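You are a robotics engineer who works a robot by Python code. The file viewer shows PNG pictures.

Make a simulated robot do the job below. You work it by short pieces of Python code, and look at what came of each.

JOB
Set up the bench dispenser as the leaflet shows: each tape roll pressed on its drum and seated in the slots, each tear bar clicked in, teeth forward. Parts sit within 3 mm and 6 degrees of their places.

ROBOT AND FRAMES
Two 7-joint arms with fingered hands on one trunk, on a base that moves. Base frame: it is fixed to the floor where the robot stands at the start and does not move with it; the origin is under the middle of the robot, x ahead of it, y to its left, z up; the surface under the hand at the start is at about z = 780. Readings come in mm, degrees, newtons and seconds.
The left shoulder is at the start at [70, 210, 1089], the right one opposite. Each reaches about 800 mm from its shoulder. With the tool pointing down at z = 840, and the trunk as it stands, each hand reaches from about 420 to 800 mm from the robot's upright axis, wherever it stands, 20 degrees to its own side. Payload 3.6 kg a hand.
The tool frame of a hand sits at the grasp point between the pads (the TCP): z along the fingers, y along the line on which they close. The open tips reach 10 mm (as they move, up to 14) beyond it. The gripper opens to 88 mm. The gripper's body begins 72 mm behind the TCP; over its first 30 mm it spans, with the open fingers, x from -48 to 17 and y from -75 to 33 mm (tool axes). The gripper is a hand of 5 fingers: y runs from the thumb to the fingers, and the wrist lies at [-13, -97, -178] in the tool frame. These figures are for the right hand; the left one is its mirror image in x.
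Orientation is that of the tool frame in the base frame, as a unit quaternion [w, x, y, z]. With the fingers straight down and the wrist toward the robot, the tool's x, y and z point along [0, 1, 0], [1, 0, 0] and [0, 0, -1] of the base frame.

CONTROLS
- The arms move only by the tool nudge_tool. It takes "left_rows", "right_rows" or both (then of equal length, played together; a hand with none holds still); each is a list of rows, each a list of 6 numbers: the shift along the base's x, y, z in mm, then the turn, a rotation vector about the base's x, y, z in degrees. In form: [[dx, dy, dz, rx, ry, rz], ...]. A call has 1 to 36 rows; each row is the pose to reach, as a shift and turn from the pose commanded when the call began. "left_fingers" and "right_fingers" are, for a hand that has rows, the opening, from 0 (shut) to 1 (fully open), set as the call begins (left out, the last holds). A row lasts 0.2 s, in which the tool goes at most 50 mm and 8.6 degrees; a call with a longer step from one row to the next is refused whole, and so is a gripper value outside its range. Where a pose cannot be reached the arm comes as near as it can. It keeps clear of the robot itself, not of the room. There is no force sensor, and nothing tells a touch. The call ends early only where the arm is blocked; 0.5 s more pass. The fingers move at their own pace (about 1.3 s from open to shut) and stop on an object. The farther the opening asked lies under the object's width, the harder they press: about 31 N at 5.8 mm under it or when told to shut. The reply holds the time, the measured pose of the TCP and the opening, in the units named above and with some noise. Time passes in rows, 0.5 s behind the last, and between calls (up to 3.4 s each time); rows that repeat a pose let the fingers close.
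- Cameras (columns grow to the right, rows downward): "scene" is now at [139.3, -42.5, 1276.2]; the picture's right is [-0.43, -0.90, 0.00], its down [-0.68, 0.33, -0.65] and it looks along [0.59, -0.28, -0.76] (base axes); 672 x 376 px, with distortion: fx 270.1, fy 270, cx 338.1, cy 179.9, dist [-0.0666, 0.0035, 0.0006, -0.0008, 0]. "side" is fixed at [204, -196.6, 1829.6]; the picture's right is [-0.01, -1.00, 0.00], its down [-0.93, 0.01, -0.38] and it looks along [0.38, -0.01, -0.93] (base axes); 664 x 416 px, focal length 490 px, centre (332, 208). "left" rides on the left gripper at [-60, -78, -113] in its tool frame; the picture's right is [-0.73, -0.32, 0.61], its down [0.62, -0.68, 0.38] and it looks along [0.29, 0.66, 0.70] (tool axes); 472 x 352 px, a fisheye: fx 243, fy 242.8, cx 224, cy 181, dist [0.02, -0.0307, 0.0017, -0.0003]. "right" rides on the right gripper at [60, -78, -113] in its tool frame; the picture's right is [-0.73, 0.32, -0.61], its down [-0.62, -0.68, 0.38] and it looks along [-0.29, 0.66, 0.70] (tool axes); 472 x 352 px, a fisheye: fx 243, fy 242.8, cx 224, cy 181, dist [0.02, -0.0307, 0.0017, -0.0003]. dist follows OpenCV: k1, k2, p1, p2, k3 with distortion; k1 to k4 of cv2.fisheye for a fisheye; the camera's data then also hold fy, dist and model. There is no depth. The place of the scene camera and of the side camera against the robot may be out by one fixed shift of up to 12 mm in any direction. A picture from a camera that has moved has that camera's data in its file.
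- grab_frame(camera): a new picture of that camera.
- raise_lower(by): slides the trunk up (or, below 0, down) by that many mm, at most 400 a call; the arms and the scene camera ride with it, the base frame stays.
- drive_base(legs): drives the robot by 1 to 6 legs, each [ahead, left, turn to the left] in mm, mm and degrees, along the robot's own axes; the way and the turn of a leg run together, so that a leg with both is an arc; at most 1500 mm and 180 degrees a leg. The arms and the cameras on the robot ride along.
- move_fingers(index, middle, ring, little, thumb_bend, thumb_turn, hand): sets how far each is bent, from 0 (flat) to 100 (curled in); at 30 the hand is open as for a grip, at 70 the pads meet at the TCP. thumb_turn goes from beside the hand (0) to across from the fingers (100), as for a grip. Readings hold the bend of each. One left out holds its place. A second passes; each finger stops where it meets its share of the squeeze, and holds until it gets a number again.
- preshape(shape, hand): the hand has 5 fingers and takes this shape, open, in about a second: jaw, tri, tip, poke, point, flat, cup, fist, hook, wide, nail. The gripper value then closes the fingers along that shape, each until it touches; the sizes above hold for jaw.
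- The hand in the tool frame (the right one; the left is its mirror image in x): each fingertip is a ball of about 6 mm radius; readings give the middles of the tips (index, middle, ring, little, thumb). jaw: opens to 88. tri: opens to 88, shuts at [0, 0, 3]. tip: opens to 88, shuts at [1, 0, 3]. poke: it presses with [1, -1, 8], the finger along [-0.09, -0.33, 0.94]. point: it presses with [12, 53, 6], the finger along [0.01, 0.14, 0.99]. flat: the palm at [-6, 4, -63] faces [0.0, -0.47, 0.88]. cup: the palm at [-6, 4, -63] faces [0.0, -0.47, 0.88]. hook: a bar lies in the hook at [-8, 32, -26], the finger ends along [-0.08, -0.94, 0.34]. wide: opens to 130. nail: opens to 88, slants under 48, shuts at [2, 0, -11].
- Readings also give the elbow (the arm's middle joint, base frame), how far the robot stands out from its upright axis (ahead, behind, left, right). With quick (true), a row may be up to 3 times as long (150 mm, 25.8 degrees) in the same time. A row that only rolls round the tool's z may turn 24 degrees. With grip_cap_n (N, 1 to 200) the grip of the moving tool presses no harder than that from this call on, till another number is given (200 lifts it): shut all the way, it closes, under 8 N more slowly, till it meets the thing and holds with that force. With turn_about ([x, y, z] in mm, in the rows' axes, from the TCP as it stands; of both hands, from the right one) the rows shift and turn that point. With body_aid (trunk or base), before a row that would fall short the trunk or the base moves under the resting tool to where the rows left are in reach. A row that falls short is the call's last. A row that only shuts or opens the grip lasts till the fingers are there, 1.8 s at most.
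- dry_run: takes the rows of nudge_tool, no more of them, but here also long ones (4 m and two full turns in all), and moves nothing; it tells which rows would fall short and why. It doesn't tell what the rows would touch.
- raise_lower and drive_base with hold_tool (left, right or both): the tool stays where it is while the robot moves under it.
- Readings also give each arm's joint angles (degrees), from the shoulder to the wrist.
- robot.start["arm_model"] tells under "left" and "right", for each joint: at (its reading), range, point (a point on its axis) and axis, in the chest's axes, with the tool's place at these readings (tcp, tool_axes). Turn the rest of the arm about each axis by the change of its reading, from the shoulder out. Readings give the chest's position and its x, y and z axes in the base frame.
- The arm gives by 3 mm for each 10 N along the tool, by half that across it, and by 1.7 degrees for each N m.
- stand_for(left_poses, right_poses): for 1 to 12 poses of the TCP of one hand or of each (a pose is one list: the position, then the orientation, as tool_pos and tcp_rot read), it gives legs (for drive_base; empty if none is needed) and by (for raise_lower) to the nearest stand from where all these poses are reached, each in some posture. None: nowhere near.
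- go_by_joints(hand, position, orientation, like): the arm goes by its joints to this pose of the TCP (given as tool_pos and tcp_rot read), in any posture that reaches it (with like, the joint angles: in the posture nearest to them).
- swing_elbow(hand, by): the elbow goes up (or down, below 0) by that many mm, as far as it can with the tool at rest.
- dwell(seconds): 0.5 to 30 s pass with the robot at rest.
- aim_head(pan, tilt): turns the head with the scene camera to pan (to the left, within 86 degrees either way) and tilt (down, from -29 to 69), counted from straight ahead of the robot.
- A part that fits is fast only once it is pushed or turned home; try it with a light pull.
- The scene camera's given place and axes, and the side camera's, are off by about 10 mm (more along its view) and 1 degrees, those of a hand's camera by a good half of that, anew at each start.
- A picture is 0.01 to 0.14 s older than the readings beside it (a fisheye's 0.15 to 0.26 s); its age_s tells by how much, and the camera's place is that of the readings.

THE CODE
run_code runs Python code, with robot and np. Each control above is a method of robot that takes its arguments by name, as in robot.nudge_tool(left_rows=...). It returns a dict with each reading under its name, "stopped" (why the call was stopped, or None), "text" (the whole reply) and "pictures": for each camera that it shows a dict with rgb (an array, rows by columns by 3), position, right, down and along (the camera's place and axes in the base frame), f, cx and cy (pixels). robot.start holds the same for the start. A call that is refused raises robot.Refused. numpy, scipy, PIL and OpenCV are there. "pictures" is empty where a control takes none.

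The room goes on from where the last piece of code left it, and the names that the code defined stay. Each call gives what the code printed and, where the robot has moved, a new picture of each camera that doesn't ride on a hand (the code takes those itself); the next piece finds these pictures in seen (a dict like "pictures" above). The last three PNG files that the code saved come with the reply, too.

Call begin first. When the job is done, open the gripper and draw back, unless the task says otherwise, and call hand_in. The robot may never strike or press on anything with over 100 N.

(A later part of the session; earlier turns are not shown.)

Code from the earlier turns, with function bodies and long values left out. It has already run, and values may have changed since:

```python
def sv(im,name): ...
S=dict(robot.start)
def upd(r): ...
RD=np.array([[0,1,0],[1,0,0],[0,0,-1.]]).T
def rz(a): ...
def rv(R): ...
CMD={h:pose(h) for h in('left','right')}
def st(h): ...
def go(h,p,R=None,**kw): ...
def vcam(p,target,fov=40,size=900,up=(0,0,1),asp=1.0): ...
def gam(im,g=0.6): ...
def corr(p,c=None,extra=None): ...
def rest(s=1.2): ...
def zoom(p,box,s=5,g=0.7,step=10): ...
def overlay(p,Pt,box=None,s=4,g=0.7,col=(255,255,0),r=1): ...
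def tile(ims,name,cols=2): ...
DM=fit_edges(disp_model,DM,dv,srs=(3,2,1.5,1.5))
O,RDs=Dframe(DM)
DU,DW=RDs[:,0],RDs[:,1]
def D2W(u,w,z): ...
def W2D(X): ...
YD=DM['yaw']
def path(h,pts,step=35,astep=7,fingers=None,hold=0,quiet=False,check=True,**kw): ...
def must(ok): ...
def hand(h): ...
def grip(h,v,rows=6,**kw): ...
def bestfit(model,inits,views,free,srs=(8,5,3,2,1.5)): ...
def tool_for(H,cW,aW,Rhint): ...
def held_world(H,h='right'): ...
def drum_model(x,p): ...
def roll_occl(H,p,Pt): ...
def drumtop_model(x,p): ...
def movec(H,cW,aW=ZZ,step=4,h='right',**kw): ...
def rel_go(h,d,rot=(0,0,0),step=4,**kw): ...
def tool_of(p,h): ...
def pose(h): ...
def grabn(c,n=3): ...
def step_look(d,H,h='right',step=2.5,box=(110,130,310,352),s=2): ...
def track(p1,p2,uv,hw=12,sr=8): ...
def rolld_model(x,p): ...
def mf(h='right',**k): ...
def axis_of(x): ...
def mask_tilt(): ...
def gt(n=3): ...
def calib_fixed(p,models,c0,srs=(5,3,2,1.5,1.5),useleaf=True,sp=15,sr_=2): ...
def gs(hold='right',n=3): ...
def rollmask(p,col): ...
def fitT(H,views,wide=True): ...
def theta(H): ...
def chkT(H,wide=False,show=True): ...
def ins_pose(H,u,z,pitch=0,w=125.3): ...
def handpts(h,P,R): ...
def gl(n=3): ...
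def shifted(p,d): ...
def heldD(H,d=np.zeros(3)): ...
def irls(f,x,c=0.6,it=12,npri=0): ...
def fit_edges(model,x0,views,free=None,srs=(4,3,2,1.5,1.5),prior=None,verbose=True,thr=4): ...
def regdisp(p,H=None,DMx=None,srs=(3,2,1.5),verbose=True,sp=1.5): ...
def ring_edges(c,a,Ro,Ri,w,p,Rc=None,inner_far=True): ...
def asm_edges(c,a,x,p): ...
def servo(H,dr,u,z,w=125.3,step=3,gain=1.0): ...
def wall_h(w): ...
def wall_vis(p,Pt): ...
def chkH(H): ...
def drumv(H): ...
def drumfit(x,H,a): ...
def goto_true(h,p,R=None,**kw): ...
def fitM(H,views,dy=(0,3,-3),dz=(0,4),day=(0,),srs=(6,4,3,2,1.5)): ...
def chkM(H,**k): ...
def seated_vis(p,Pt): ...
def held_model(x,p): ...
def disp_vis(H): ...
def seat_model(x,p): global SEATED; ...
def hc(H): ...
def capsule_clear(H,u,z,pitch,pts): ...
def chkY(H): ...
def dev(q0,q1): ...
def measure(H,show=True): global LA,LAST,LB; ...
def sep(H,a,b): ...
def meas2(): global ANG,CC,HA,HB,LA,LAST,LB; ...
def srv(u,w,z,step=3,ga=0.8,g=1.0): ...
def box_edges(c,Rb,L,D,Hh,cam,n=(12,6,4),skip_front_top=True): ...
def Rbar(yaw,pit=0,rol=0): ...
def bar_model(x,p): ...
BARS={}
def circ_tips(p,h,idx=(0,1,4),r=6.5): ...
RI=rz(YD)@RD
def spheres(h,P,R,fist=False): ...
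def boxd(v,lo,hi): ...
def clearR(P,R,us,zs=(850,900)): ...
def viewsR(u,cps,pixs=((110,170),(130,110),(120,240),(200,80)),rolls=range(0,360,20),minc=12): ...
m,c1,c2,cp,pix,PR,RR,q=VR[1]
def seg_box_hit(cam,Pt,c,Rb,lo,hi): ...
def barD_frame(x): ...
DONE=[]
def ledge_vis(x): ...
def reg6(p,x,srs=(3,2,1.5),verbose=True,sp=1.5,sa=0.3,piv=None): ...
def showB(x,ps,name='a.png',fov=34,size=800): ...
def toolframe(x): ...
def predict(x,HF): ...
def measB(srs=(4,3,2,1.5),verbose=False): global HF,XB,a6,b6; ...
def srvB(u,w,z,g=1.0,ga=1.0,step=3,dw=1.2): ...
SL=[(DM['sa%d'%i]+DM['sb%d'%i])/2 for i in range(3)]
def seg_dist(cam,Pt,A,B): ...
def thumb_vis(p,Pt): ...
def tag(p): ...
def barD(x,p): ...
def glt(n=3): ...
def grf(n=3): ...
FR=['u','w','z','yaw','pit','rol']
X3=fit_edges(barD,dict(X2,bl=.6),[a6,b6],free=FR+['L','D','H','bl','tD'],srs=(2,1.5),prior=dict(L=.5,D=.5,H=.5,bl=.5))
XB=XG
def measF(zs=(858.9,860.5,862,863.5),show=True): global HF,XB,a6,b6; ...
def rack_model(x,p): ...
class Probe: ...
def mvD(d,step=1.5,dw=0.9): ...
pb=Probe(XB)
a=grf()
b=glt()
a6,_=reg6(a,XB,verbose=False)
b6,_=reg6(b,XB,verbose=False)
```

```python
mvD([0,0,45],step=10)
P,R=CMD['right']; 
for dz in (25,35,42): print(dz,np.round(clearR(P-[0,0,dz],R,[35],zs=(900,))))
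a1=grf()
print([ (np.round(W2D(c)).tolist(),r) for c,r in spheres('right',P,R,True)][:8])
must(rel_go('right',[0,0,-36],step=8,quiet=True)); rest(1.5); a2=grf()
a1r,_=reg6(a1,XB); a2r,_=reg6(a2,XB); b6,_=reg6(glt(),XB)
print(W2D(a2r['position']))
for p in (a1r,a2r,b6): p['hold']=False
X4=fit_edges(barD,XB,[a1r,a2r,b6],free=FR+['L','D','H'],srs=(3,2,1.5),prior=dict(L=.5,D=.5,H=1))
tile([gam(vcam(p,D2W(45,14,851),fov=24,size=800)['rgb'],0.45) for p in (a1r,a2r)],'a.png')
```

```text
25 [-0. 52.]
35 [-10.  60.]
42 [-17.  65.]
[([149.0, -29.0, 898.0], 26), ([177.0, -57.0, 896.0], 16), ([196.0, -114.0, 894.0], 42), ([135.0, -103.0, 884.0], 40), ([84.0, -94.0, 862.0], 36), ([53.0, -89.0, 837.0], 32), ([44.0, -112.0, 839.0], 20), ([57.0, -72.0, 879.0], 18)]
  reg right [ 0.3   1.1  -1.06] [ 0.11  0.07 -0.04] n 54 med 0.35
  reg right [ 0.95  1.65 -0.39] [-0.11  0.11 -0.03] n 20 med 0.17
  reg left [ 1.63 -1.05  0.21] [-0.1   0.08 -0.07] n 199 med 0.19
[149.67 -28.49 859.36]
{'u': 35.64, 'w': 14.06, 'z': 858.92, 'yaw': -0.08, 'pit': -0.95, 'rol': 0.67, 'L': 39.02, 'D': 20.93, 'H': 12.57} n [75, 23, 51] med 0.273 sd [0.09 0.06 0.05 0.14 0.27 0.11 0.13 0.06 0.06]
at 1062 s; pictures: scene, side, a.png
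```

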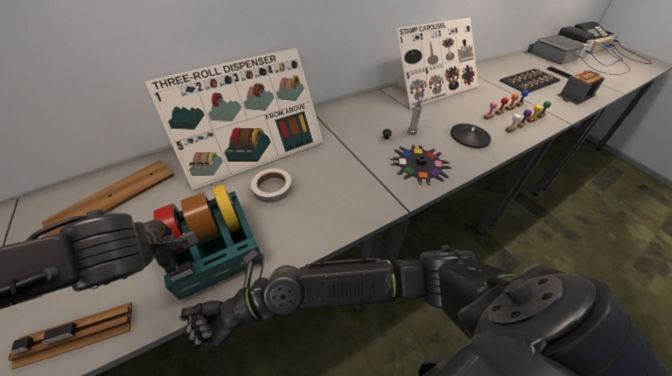

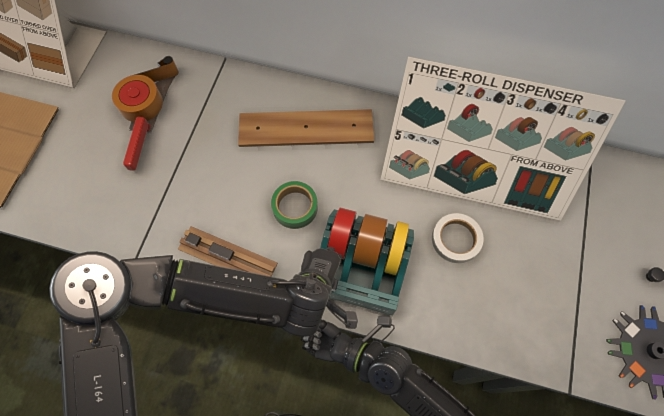

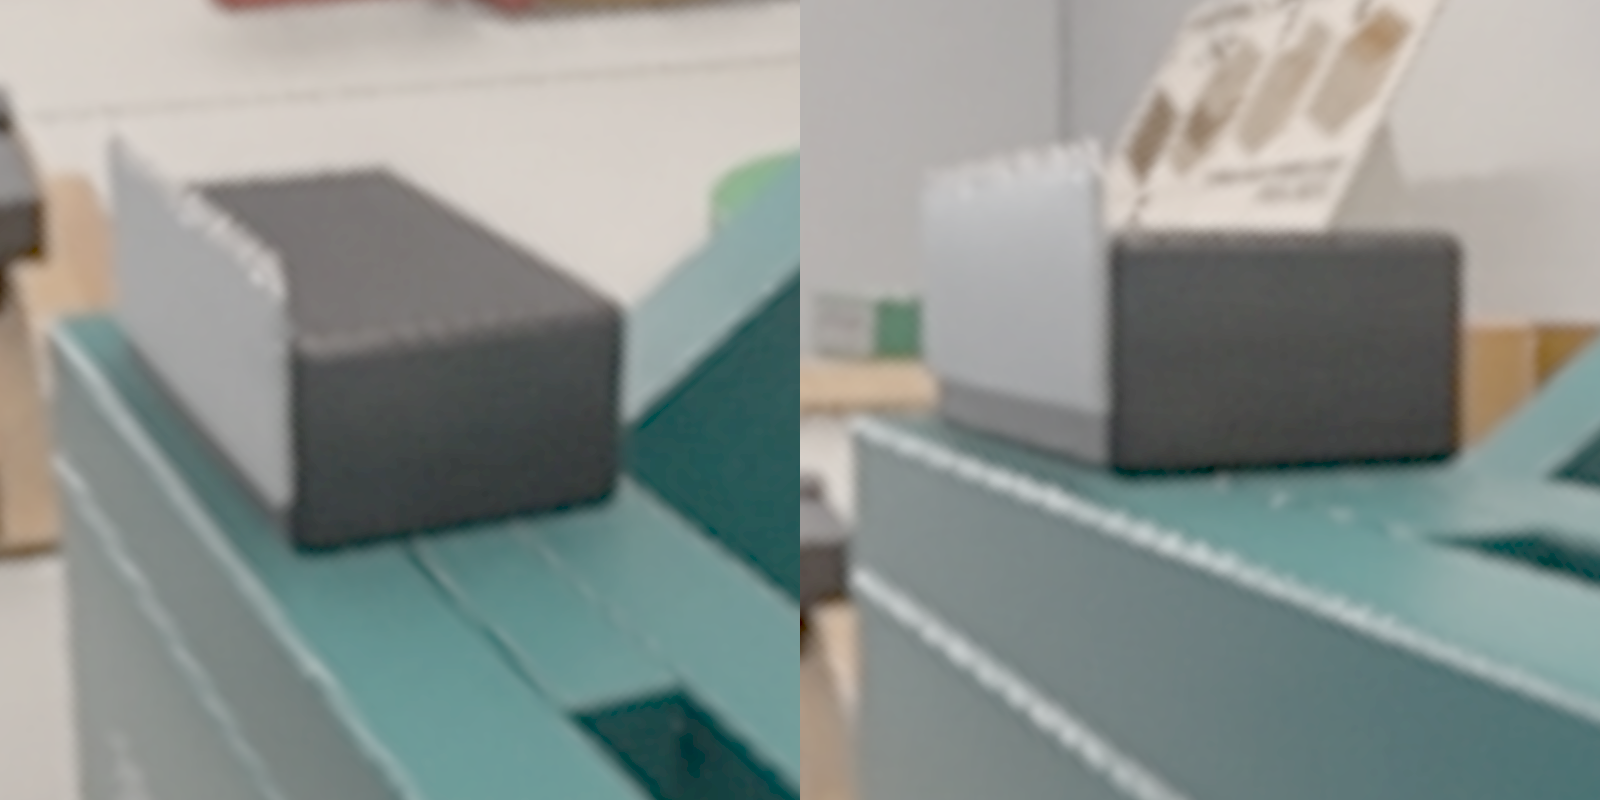

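```python
must(rel_go('right',[0,0,36],step=8,quiet=True))
DONE.append(dict(X4,H=13.6)); 
PR2=PR+DU*66; print(clearR(PR2,RR,[97.1]))
must(go('right',PR2-DW*10,RR,step=15,quiet=True)); st('right')
Bl=BARS['l']; Pb=np.array([Bl['x'],Bl['y'],808.2]); RB=rz(-23.2)@RD
must(path('left',[(CMD['left'][0]+[0,0,15],None),(Pb+[0,0,100],RB),(Pb+[0,0,32],RB)],step=25,quiet=True,fingers=0.5)); rest(1.5); st('left')
b=corr(grabn('left'))
x1=fit_edges(bar_model,dict(Bl,L=51.5,D=20.7,H=11.8,z=809.3),[b],free=['x','y','yaw'],srs=(5,3,2,1.5))
Pt,_,v=bar_model(x1,b)
sv(overlay(b,np.vstack([Pt[v],circ_tips(b,'left')]),(160,150,330,320),5,g=0.55),'a.png')
```

```text
(np.float64(24.647215123314027), np.float64(21.00309675214565))
right pos [ 336.07 -194.37  867.27] err [ 0.02 -0.09 -2.67] rerr [-0.18  0.16  0.04] gap 80.8 J [ 21.  45. -57. 118.  88. -22. 133.] t 1065.0
left pos [518.79  43.17 840.16] err [ 0.07  1.88 -0.04] rerr [-0.12 -0.03 -0.09] gap 43.1 J [ 100.   65. -123.  108.   56.  -37.   50.] t 1070.0
{'x': 518.52, 'y': 41.66, 'yaw': -28.41} n [29] med 0.417 sd [0.09 0.08 0.33]
at 1070 s; pictures: scene, side, a.png
```

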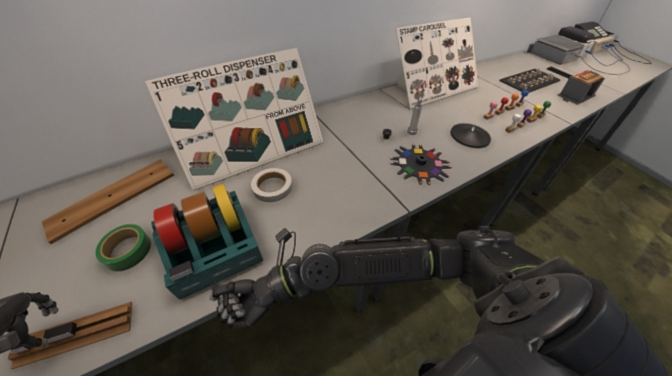

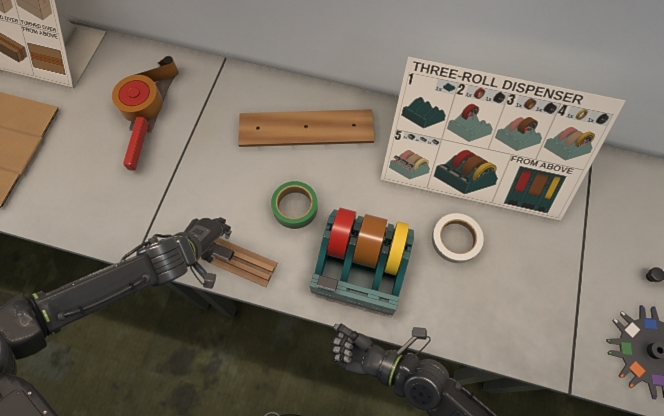

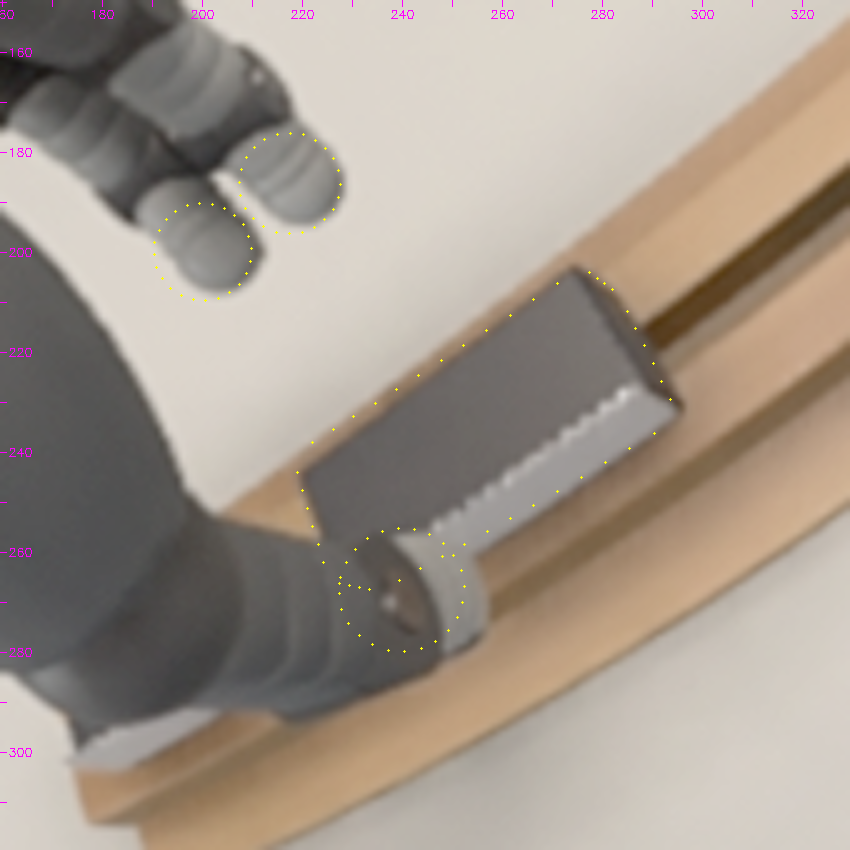

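```python
def fitrack(Bx,L):
    b=corr(grabn('left')); Wv=rz(-23.2)@[1,0,0]
    x1=bestfit(bar_model,[dict(Bx,x=Bx['x']+Wv[0]*t,y=Bx['y']+Wv[1]*t,L=L,D=20.7,H=11.5,z=809.3) for t in (0,-1,-2,-3,-4)],[b],['x','y','yaw'],srs=(2.5,2,1.5))
    Pt,_,v=bar_model(x1,b); return x1,overlay(b,Pt[v],(160,150,330,320),4,g=0.55)
x1,im1=fitrack(Bl,51.5)
if abs(x1['yaw']+23.3)<2:
    RB=rz(x1['yaw'])@RD; Pb=np.array([x1['x'],x1['y'],807.8])+RB[:,1]*1.0
    must(goto_true('left',Pb+[0,0,10],RB,step=8,quiet=True)); rest(0.8)
    must(goto_true('left',Pb,RB,step=4,quiet=True)); rest(1.0); print(pose('left')[0]-Pb, rv(pose('left')[1]@RB.T))
    x2,im2=fitrack(x1,51.5); tile([im1,im2],'a.png')
else: sv(im1,'a.png')
```

```text
23.7 {'x': 517.24, 'y': 41.7, 'yaw': -24.38}
23.7 {'x': 517.25, 'y': 41.7, 'yaw': -24.38}
[ 0.13 -0.94 -1.89] [-0.08  0.14  0.06]
23.5 {'x': 515.66, 'y': 40.68, 'yaw': -23.32}
23.5 {'x': 515.66, 'y': 40.68, 'yaw': -23.32}
at 1074 s; pictures: scene, side, a.png
```

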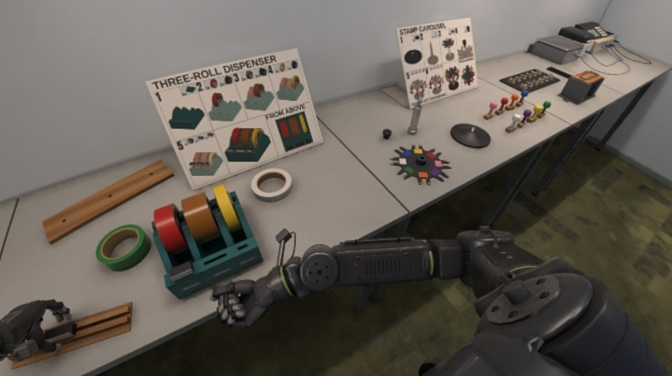

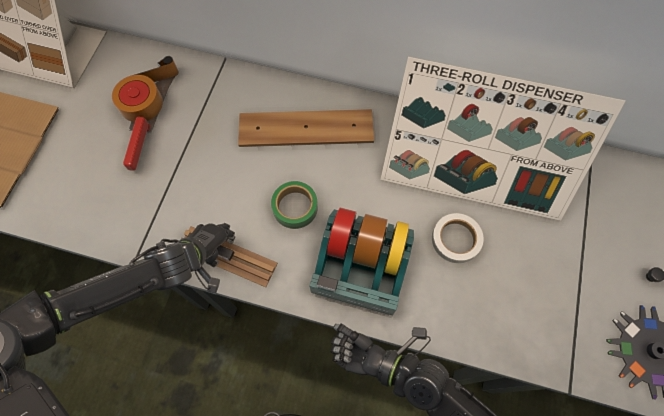

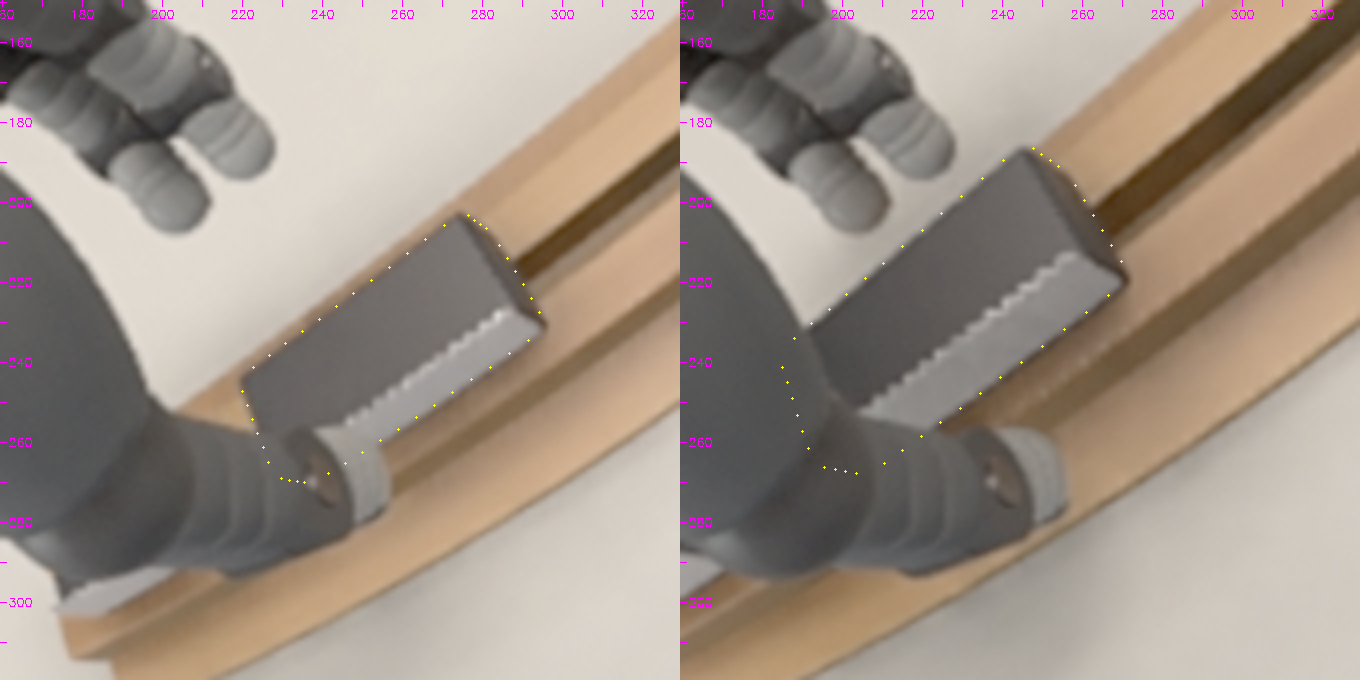

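```python
Pb=np.array([516.5,41.0,808.3])+RB[:,1]*1.0
must(goto_true('left',Pb,rz(-23.4)@RD,step=3,quiet=True)); rest(1.0); print(pose('left')[0]-Pb)
grip('left',0.0,8,grip_cap_n=20); rest(0.8); b0=corr(grabn('left'))
must(rel_go('left',[0,0,6],step=2,quiet=True)); must(rel_go('left',[0,0,22],step=3,quiet=True)); rest(1.0); b2=corr(grabn('left')); hand('left')
tile([zoom(p,(160,150,330,320),3,g=0.55) for p in (b0,b2)],'b.png',2)
if S['left_finger_gap']>10:
    must(path('left',[(CMD['left'][0]+[0,0,70],None),(D2W(35,15,905),RI),(D2W(SL[1],16,890),RI)],step=20,quiet=True))
    must(go('right',PR2,RR,step=5,quiet=True)); rest(1.5); st('left')
    P,R=pose('left'); c=W2D(P+R@np.array([0.5,-2.5,-1.5]))
    XB=dict(X3,u=c[0],w=c[1],z=c[2],yaw=0,pit=0,rol=0,L=51.4,tL=43.5,H=13.0,to=0.3,tD=5.6,tH=9.5)
    a6,_=reg6(grf(),XB); b6,_=reg6(glt(),XB)
    XB=bestfit(barD,[dict(XB,w=XB['w']+dw,z=XB['z']+dz,u=XB['u']+du) for du,dw,dz in ((0,0,0),(0,-2,0),(0,2,0),(0,0,2),(0,0,-2),(2,0,0),(-2,0,0))],[a6,b6],FR,srs=(5,3,2,1.5)); HF=toolframe(XB)
    X5=fit_edges(barD,XB,[a6,b6],free=FR+['L','D','H','tD','tH','to','tL'],srs=(2,1.5),prior=dict(L=.7,D=.5,H=1,tL=1,to=.5))
    showB(X5,[a6,b6],fov=38)
```

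```text
[-1.33 -0.44  1.94]
left gap 15.5 bend [62.0, 63.0, 100.0, 100.0, 62.0, 100.0] tips [[-8.0, 13.8, 3.5], [7.9, 14.3, 2.9], [21.5, -6.1, -52.6], [31.1, -6.1, -58.6], [0.7, -14.9, 2.5]]
left gap 14.5 bend [62.0, 63.0, 100.0, 100.0, 62.0, 100.0] tips [[-6.5, 14.2, 4.5], [6.6, 13.7, 2.9], [20.8, -3.8, -55.6], [32.0, -4.8, -60.2], [0.0, -14.7, 4.1]]
left pos [ 415.36 -250.22  890.36] err [-0.89  0.55  0.36] rerr [-0.07 -0.02 -0.09] gap 14.2 J [ 102.   17. -113.  111.   54.  -70.  101.] t 1090.7
  reg right [-0.33  1.   -1.59] [ 0.09  0.12 -0.14] n 128 med 0.41
  reg left [-0.33 -0.43 -0.93] [ 0.06 -0.01  0.01] n 167 med 0.23
86.7 {'u': 96.61, 'w': 13.3, 'z': 888.31, 'yaw': -0.99, 'pit': -1.76, 'rol': -0.25}
63.2 {'u': 96.08, 'w': 13.47, 'z': 888.47, 'yaw': -1.29, 'pit': -4.3, 'rol': -6.93}
{'u': 96.61, 'w': 13.1, 'z': 888.39, 'yaw': -0.73, 'pit': -0.13, 'rol': 0.42, 'L': 51.48, 'D': 20.81, 'H': 13.0, 'tD': 5.61, 'tH': 9.55, 'to': 0.09, 'tL': 43.39} n [62, 42] med 0.155 sd [0.12 0.1  0.09 0.18 0.36 0.18 0.21 0.07 0.07 0.18 0.11 0.1  0.28]
at 1091 s; pictures: scene, side, b.png, a.png
```

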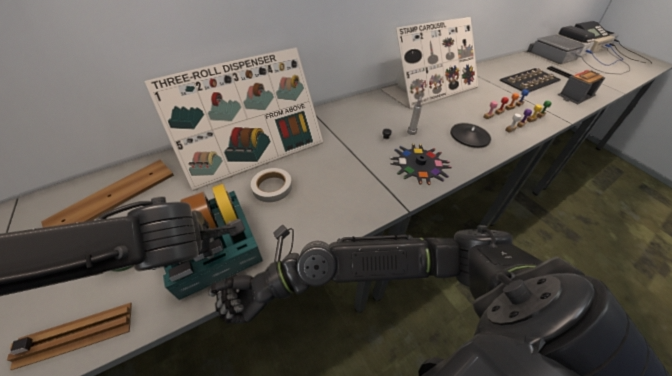

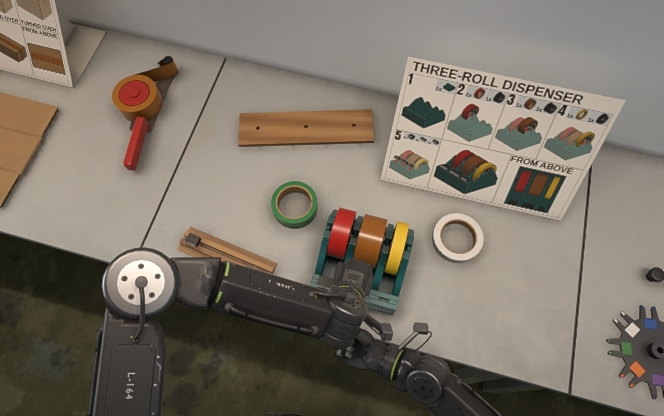

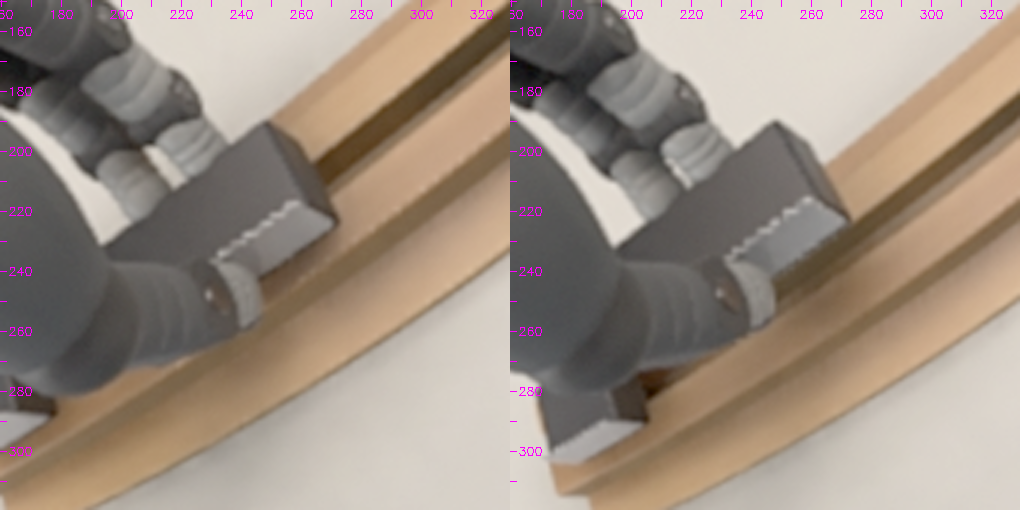

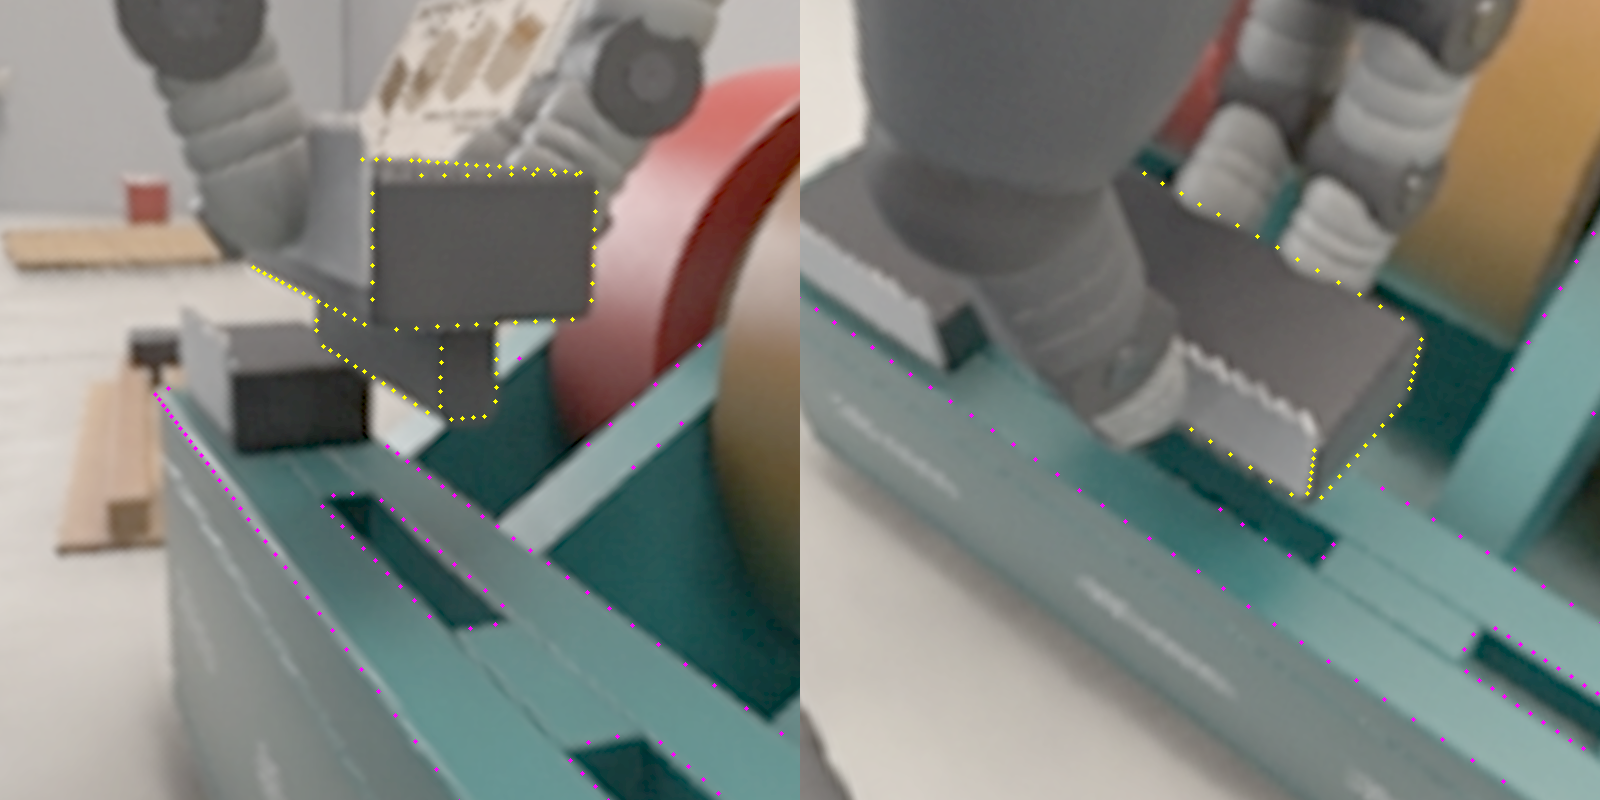

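```python
XB=dict(X5,to=0.2); HF=toolframe(XB)
tip=srvB(SL[1]+.2,13.9,876)
for i in range(5):
    tip=srvB(SL[1]+.2,13.9,870.3,ga=0.6,g=0.85)
    if abs(tip[0]-SL[1]-.2)<0.55 and abs(tip[1]-13.9)<0.5 and abs(XB['yaw'])<1.0: break
mvD([0,0,865.2-XB['z']],step=1.5,dw=1.1); tip=measB(); showB(XB,[a6,b6],fov=32)
```

```text
top [ 96.62  13.81 876.61] tip [ 96.13  14.23 854.07] ang [0.41 1.07 1.24] | in hand [ 1.78 -2.78  1.66] err [ 0.51 -0.19  0.66] gap 14.5 [(74, 0.27), (42, 0.28)] reg [-0.1  0.9 -1.3] [-0.5 -0.6 -1.2]
top [ 96.99  13.83 870.07] tip [ 97.13  13.64 847.52] ang [-0.34 -0.49 -0.36] | in hand [ 0.6  -2.61  0.98] err [-1.02 -0.33 -0.27] gap 14.5 [(68, 0.22), (43, 0.39)] reg [ 0.5  0.3 -1.3] [ 0.6 -0.3 -0.4]
top [ 97.89  13.45 868.47] tip [ 97.18  13.36 845.93] ang [-1.45 -0.26  1.8 ] | in hand [-0.53 -5.13 -0.34] err [-1.24  1.79  1.64] gap 13.5 [(44, 0.36), (33, 0.3)] reg [-0.1  0.8 -1.6] [ 0.5 -2.3 -1.2]
at 1098 s; pictures: scene, side, a.png
```

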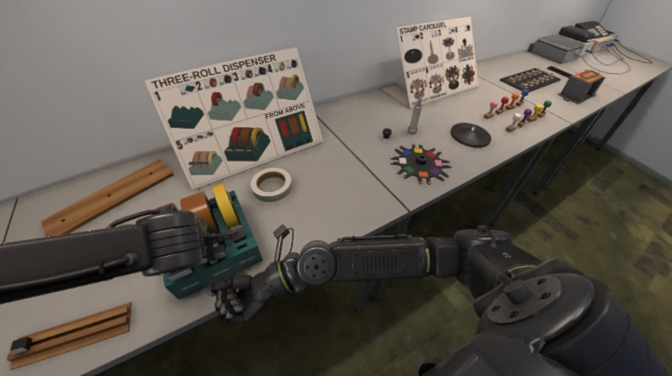

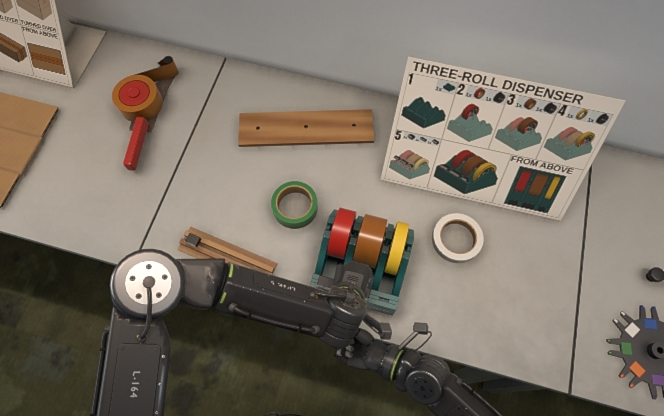

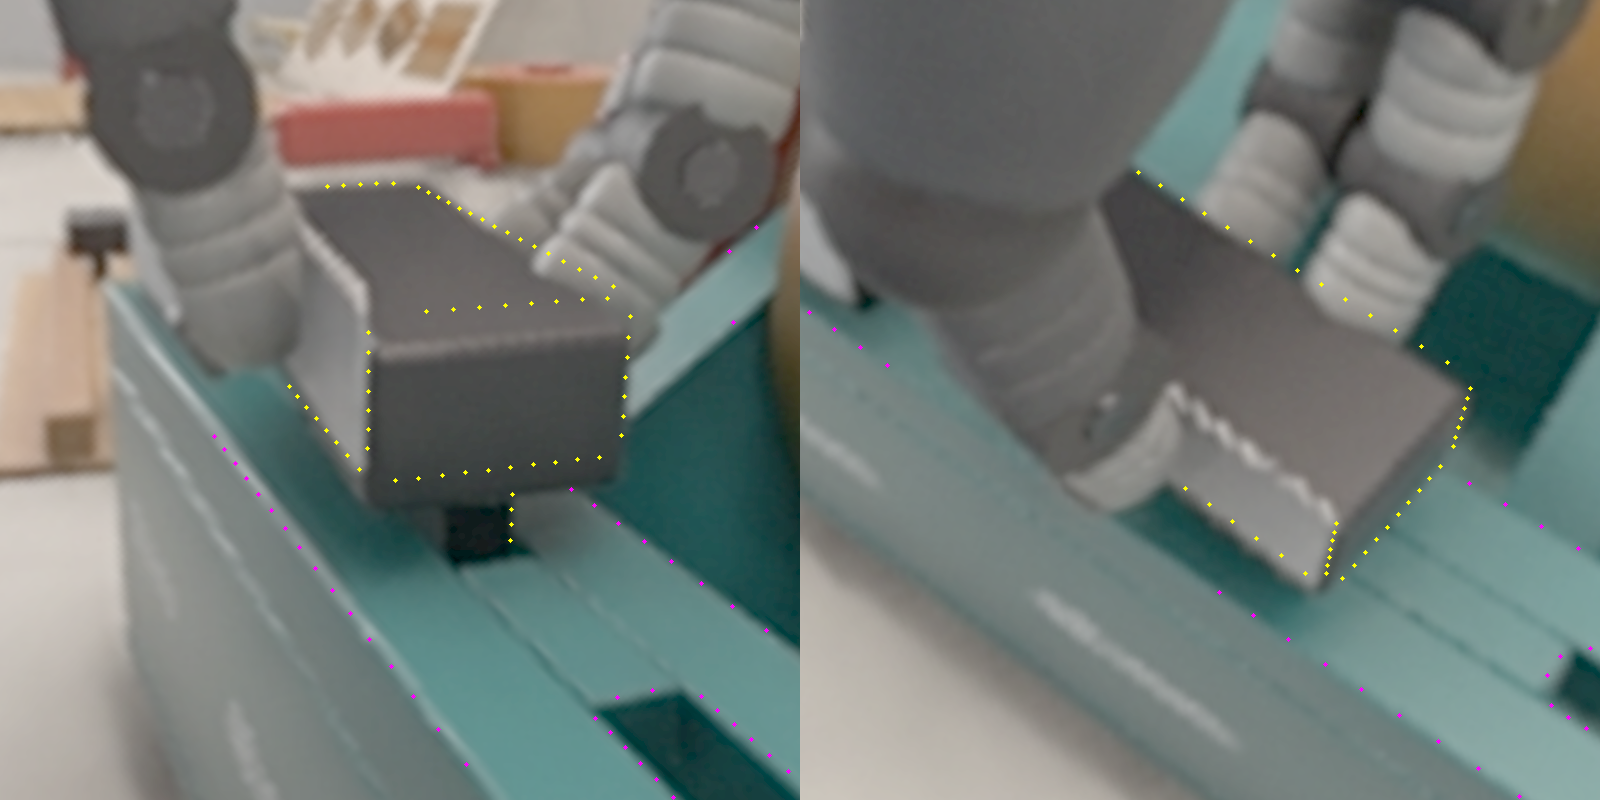

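```python
def refit(rolls=(-7,-4,0,4,7),dzs=(0,-2)):
    global XB,HF
    XB=bestfit(barD,[dict(XB,rol=r_,z=XB['z']+dz,yaw=0,pit=0) for r_ in rolls for dz in dzs],[a6,b6],FR,srs=(4,3,2,1.5)); HF=toolframe(XB)
    c,Rb=barD_frame(XB); t=c-Rb[:,2]*(XB['H']+XB['tH']); print('tongue ends',W2D(t-Rb[:,0]*XB['tL']/2),W2D(t+Rb[:,0]*XB['tL']/2))
refit(); print(DM['sa1'],DM['sb1']); showB(XB,[a6,b6],fov=32)
```

```text
78.4 {'u': 98.0, 'w': 13.93, 'z': 866.95, 'yaw': -2.89, 'pit': 1.24, 'rol': 5.36}
78.4 {'u': 98.0, 'w': 13.93, 'z': 866.95, 'yaw': -2.89, 'pit': 1.24, 'rol': 5.36}
tongue ends [ 74.34  15.56 846.53] [117.49  13.48 842.48]
74.4854398224158 119.80238806201149
at 1098 s; pictures: a.png
```

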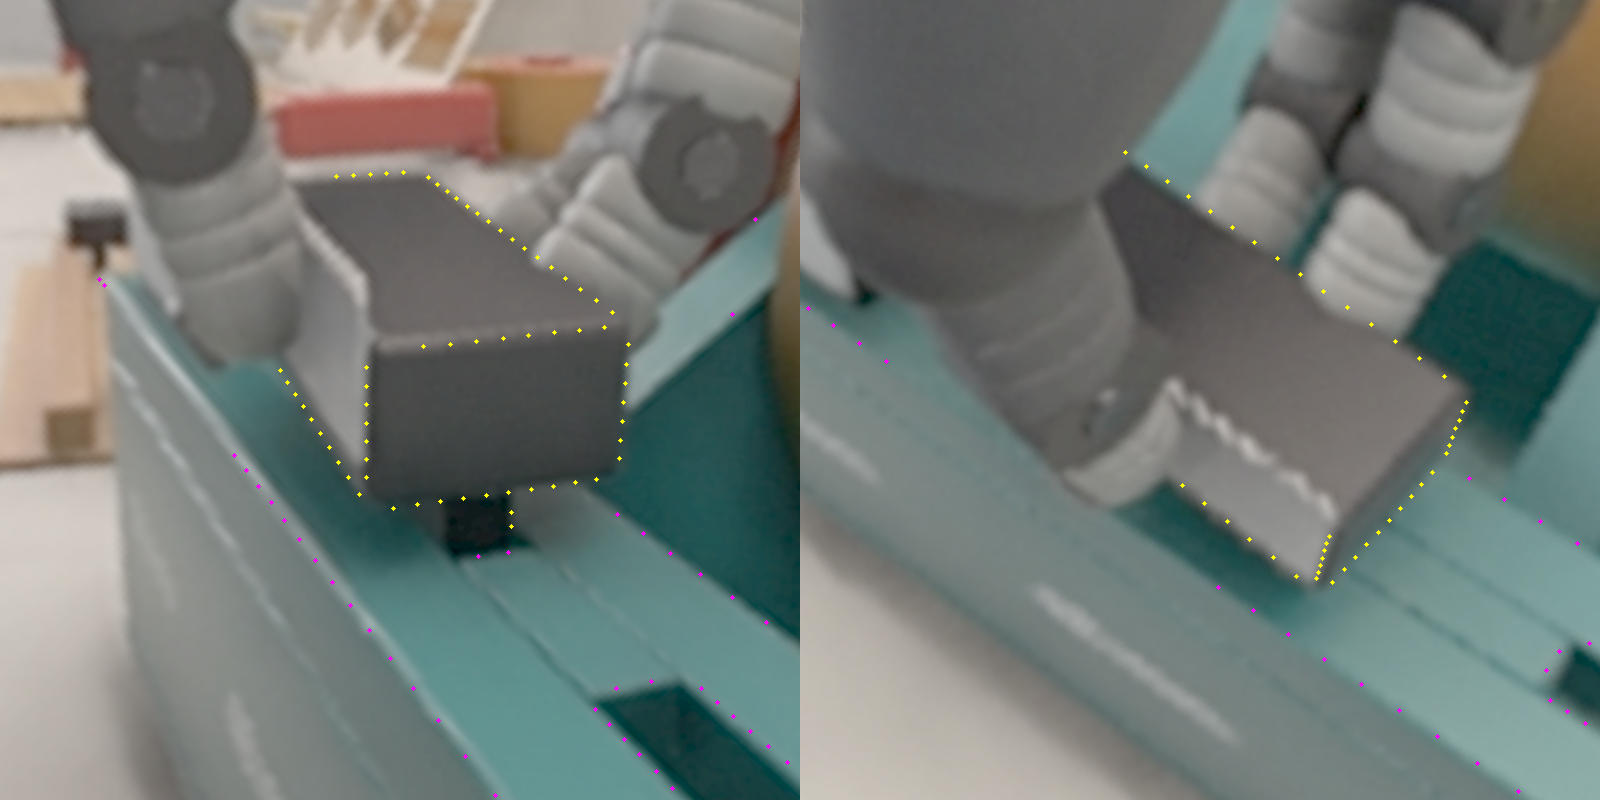

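```python
tip=srvB(SL[1]+.5,13.8,866.3,ga=0.6,step=1); refit(rolls=(-2,1,4),dzs=(0,-1.5)); showB(XB,[a6,b6],fov=32)
```

```text
top [ 98.59  13.54 866.88] tip [ 96.43  14.36 844.45] ang [-2.43  1.86  5.58] | in hand [-0.77 -3.2   0.15] err [-1.17  0.29  1.24] gap 13.8 [(55, 0.25), (38, 0.36)] reg [ 0.2  0.6 -1.4] [ 0.7 -0.9 -0. ]
72.9 {'u': 98.59, 'w': 13.54, 'z': 866.88, 'yaw': -2.43, 'pit': 1.84, 'rol': 5.58}
72.9 {'u': 98.59, 'w': 13.54, 'z': 866.88, 'yaw': -2.43, 'pit': 1.84, 'rol': 5.58}
tongue ends [ 74.85  15.21 846.56] [118.01  13.51 842.34]
at 1100 s; pictures: scene, side, a.png
```

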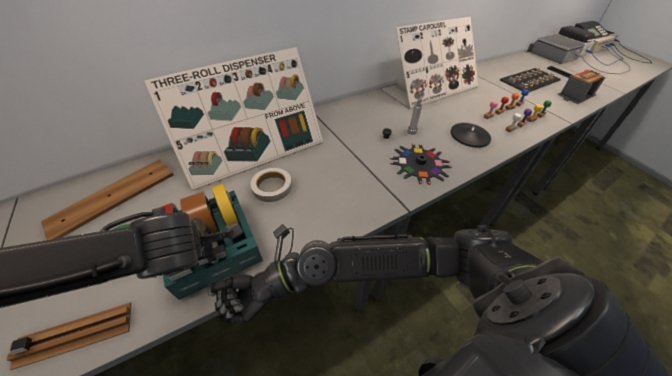

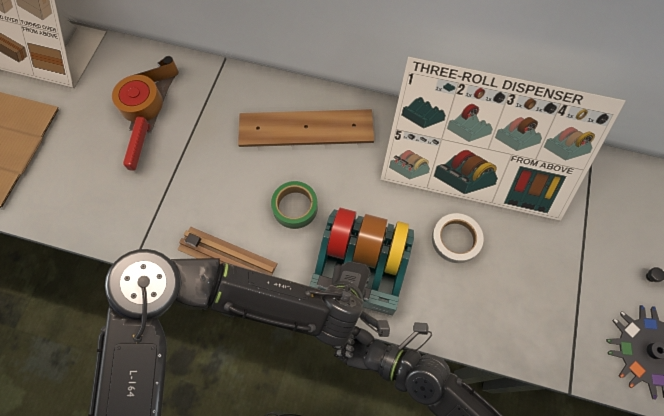

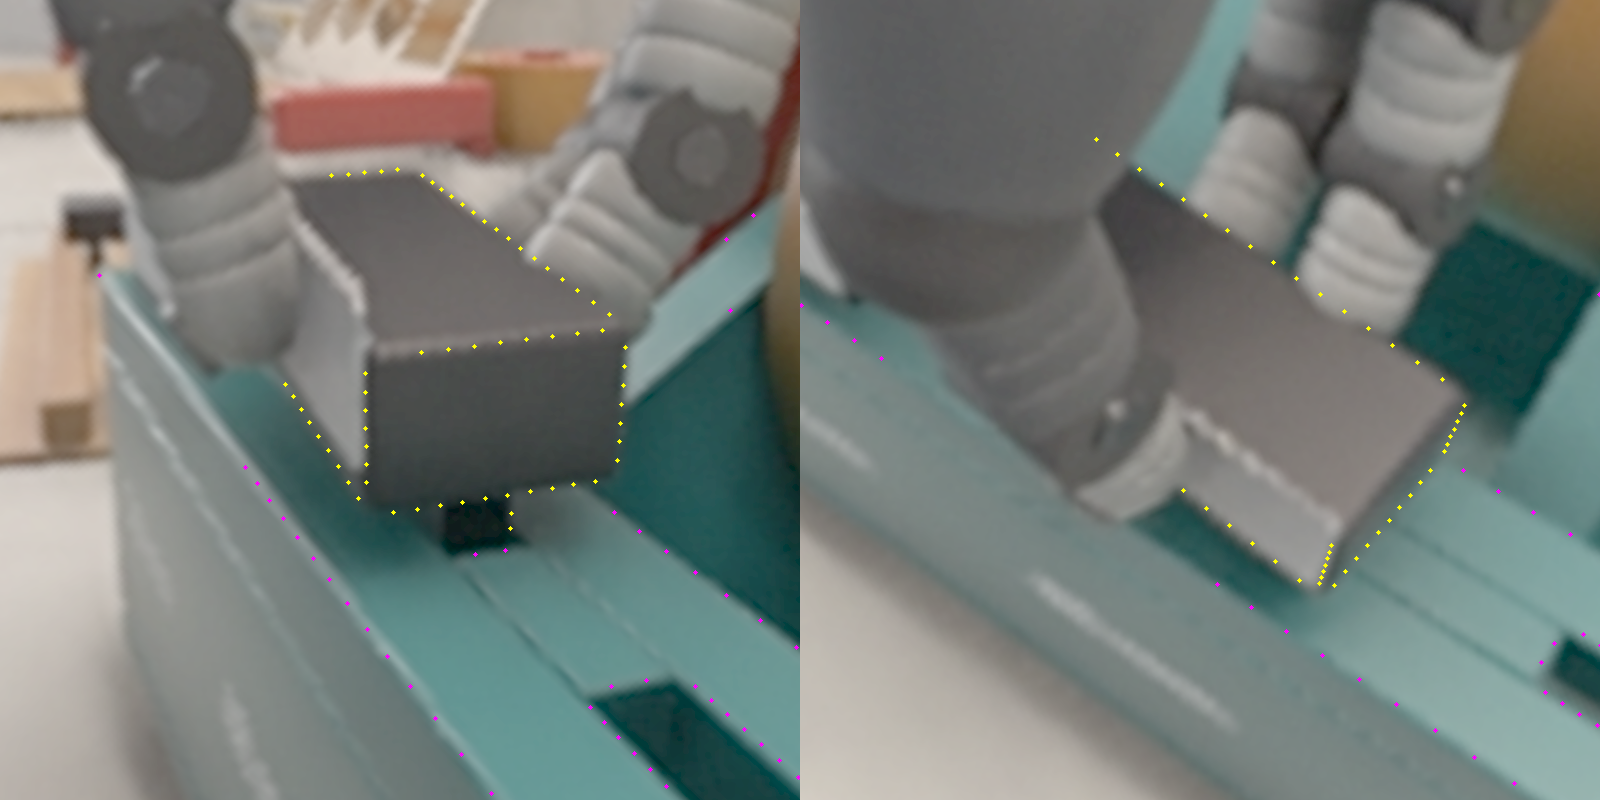

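```python
c,Rb=barD_frame(XB)
must(rel_go('left',RDs@np.array([1.6,-1.0,0.8]),rot=(0,0,1.5),step=1,quiet=True)); rest(1.1); measB(); refit(rolls=(-4,-1,2,5),dzs=(0,-1.5)); showB(XB,[a6,b6],fov=32)
```

```text
top [ 99.44  12.51 867.08] tip [ 97.06  13.12 844.67] ang [3.23 1.9  5.96] | in hand [ 0.79 -4.49  0.67] err [-0.53  1.62  1.26] gap 14.7 [(59, 0.2), (41, 0.24)] reg [-0.1  0.8 -1.6] [-0.5 -2.1 -1.1]
83.5 {'u': 99.44, 'w': 12.51, 'z': 867.08, 'yaw': 3.23, 'pit': 1.89, 'rol': 5.96}
83.5 {'u': 99.44, 'w': 12.51, 'z': 867.08, 'yaw': 3.23, 'pit': 1.89, 'rol': 5.96}
tongue ends [ 75.52  11.82 846.92] [118.6   14.4  842.42]
at 1102 s; pictures: scene, side, a.png
```

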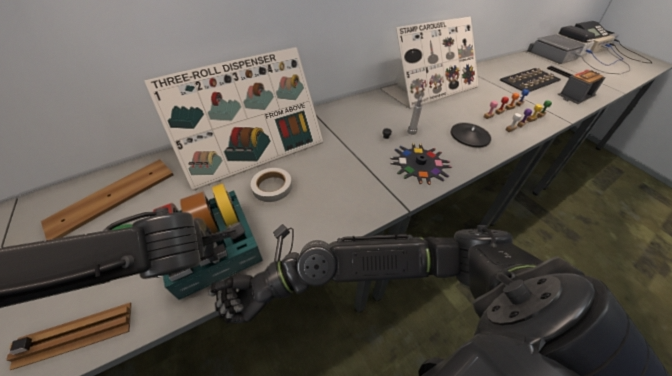

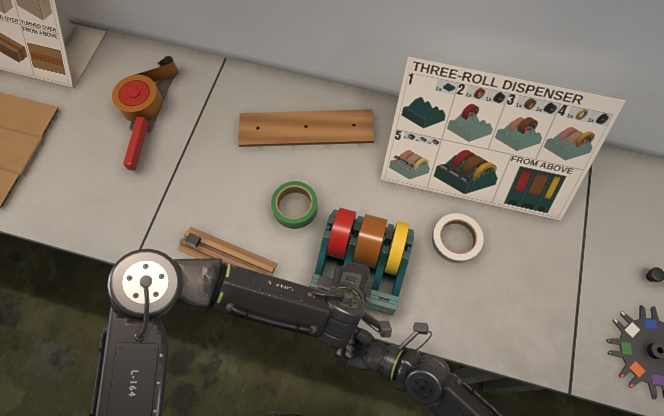

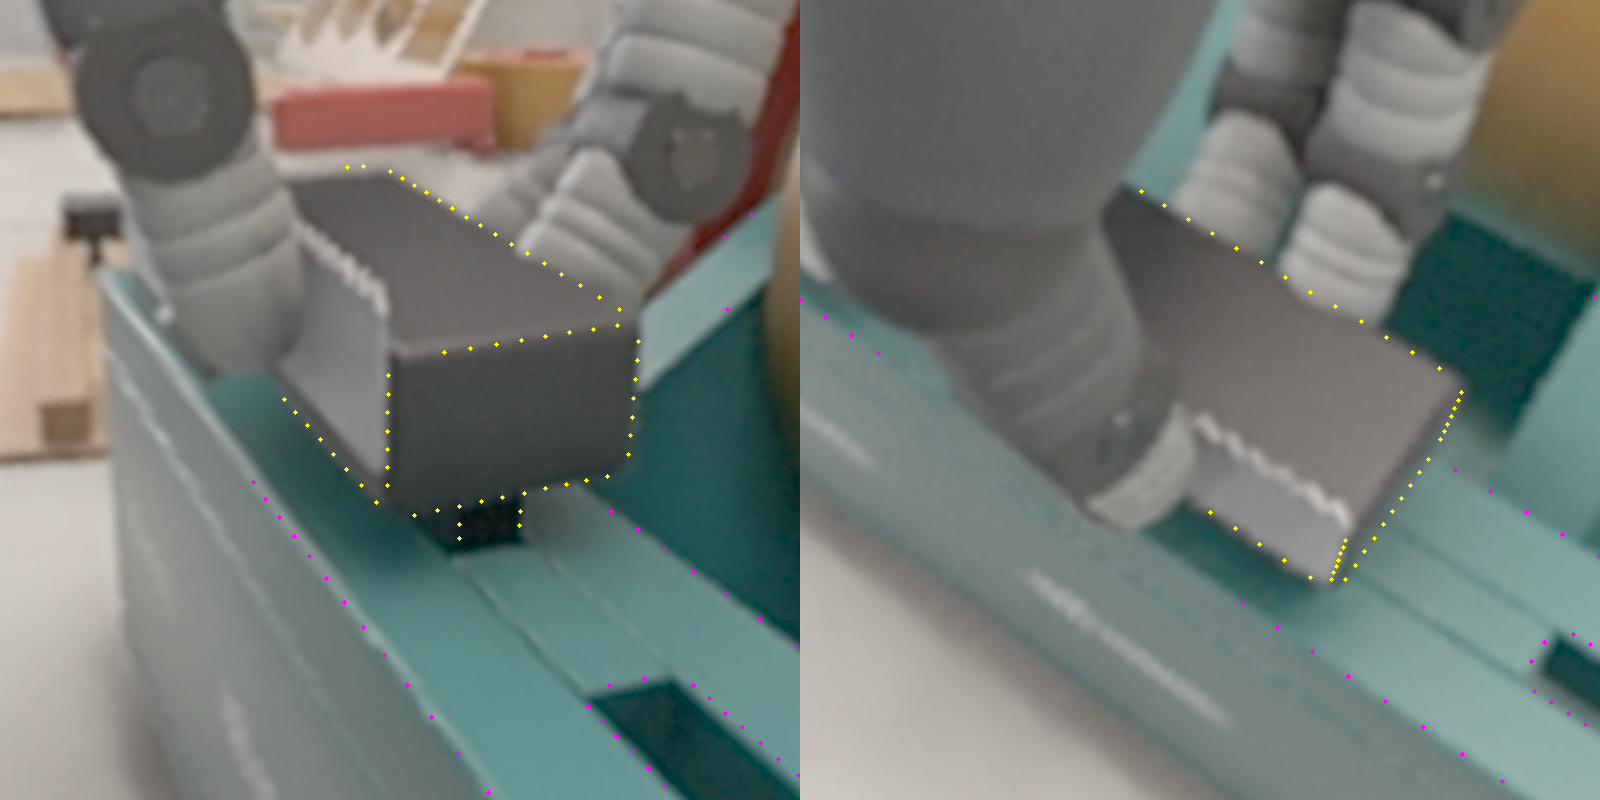

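```python
def pivmove(end,tgt,yaw,pit,rol,g=1.0):
    c,Rb=barD_frame(XB); t=c-Rb[:,2]*(XB['H']+XB['tH'])+Rb[:,0]*end*XB['tL']/2
    Q=Rbar(YD+yaw,pit,rol)@Rb.T; d=(D2W(*tgt)-t)*g
    P,R=pose('left'); P2=t+d+Q@(P-t)
    must(go('left',CMD['left'][0]+P2-P,Q@CMD['left'][1],step=1,astep=1.0,quiet=True)); rest(1.1); measB()
    refit(rolls=(XB['rol'],rol,0),dzs=(0,))
pivmove(1,(118.9,14.1,842.6),0.6,1.0,5.5)
showB(XB,[a6,b6],fov=32)
```

```text
top [ 98.68  14.09 865.4 ] tip [ 98.37  13.98 842.86] ang [ 1.12 -0.27  0.8 ] | in hand [ 1.36 -1.79  0.56] err [-0.73 -0.44 -0.43] gap 14.3 [(61, 0.25), (40, 0.21)] reg [-0.   0.8 -1.3] [-0.4 -0.1 -0.3]
84.5 {'u': 98.68, 'w': 14.09, 'z': 865.41, 'yaw': 1.12, 'pit': -0.27, 'rol': 0.79}
84.5 {'u': 98.68, 'w': 14.09, 'z': 865.41, 'yaw': 1.12, 'pit': -0.26, 'rol': 0.79}
tongue ends [ 76.68  13.55 843.16] [120.06  14.4  842.56]
at 1104 s; pictures: scene, side, a.png
```

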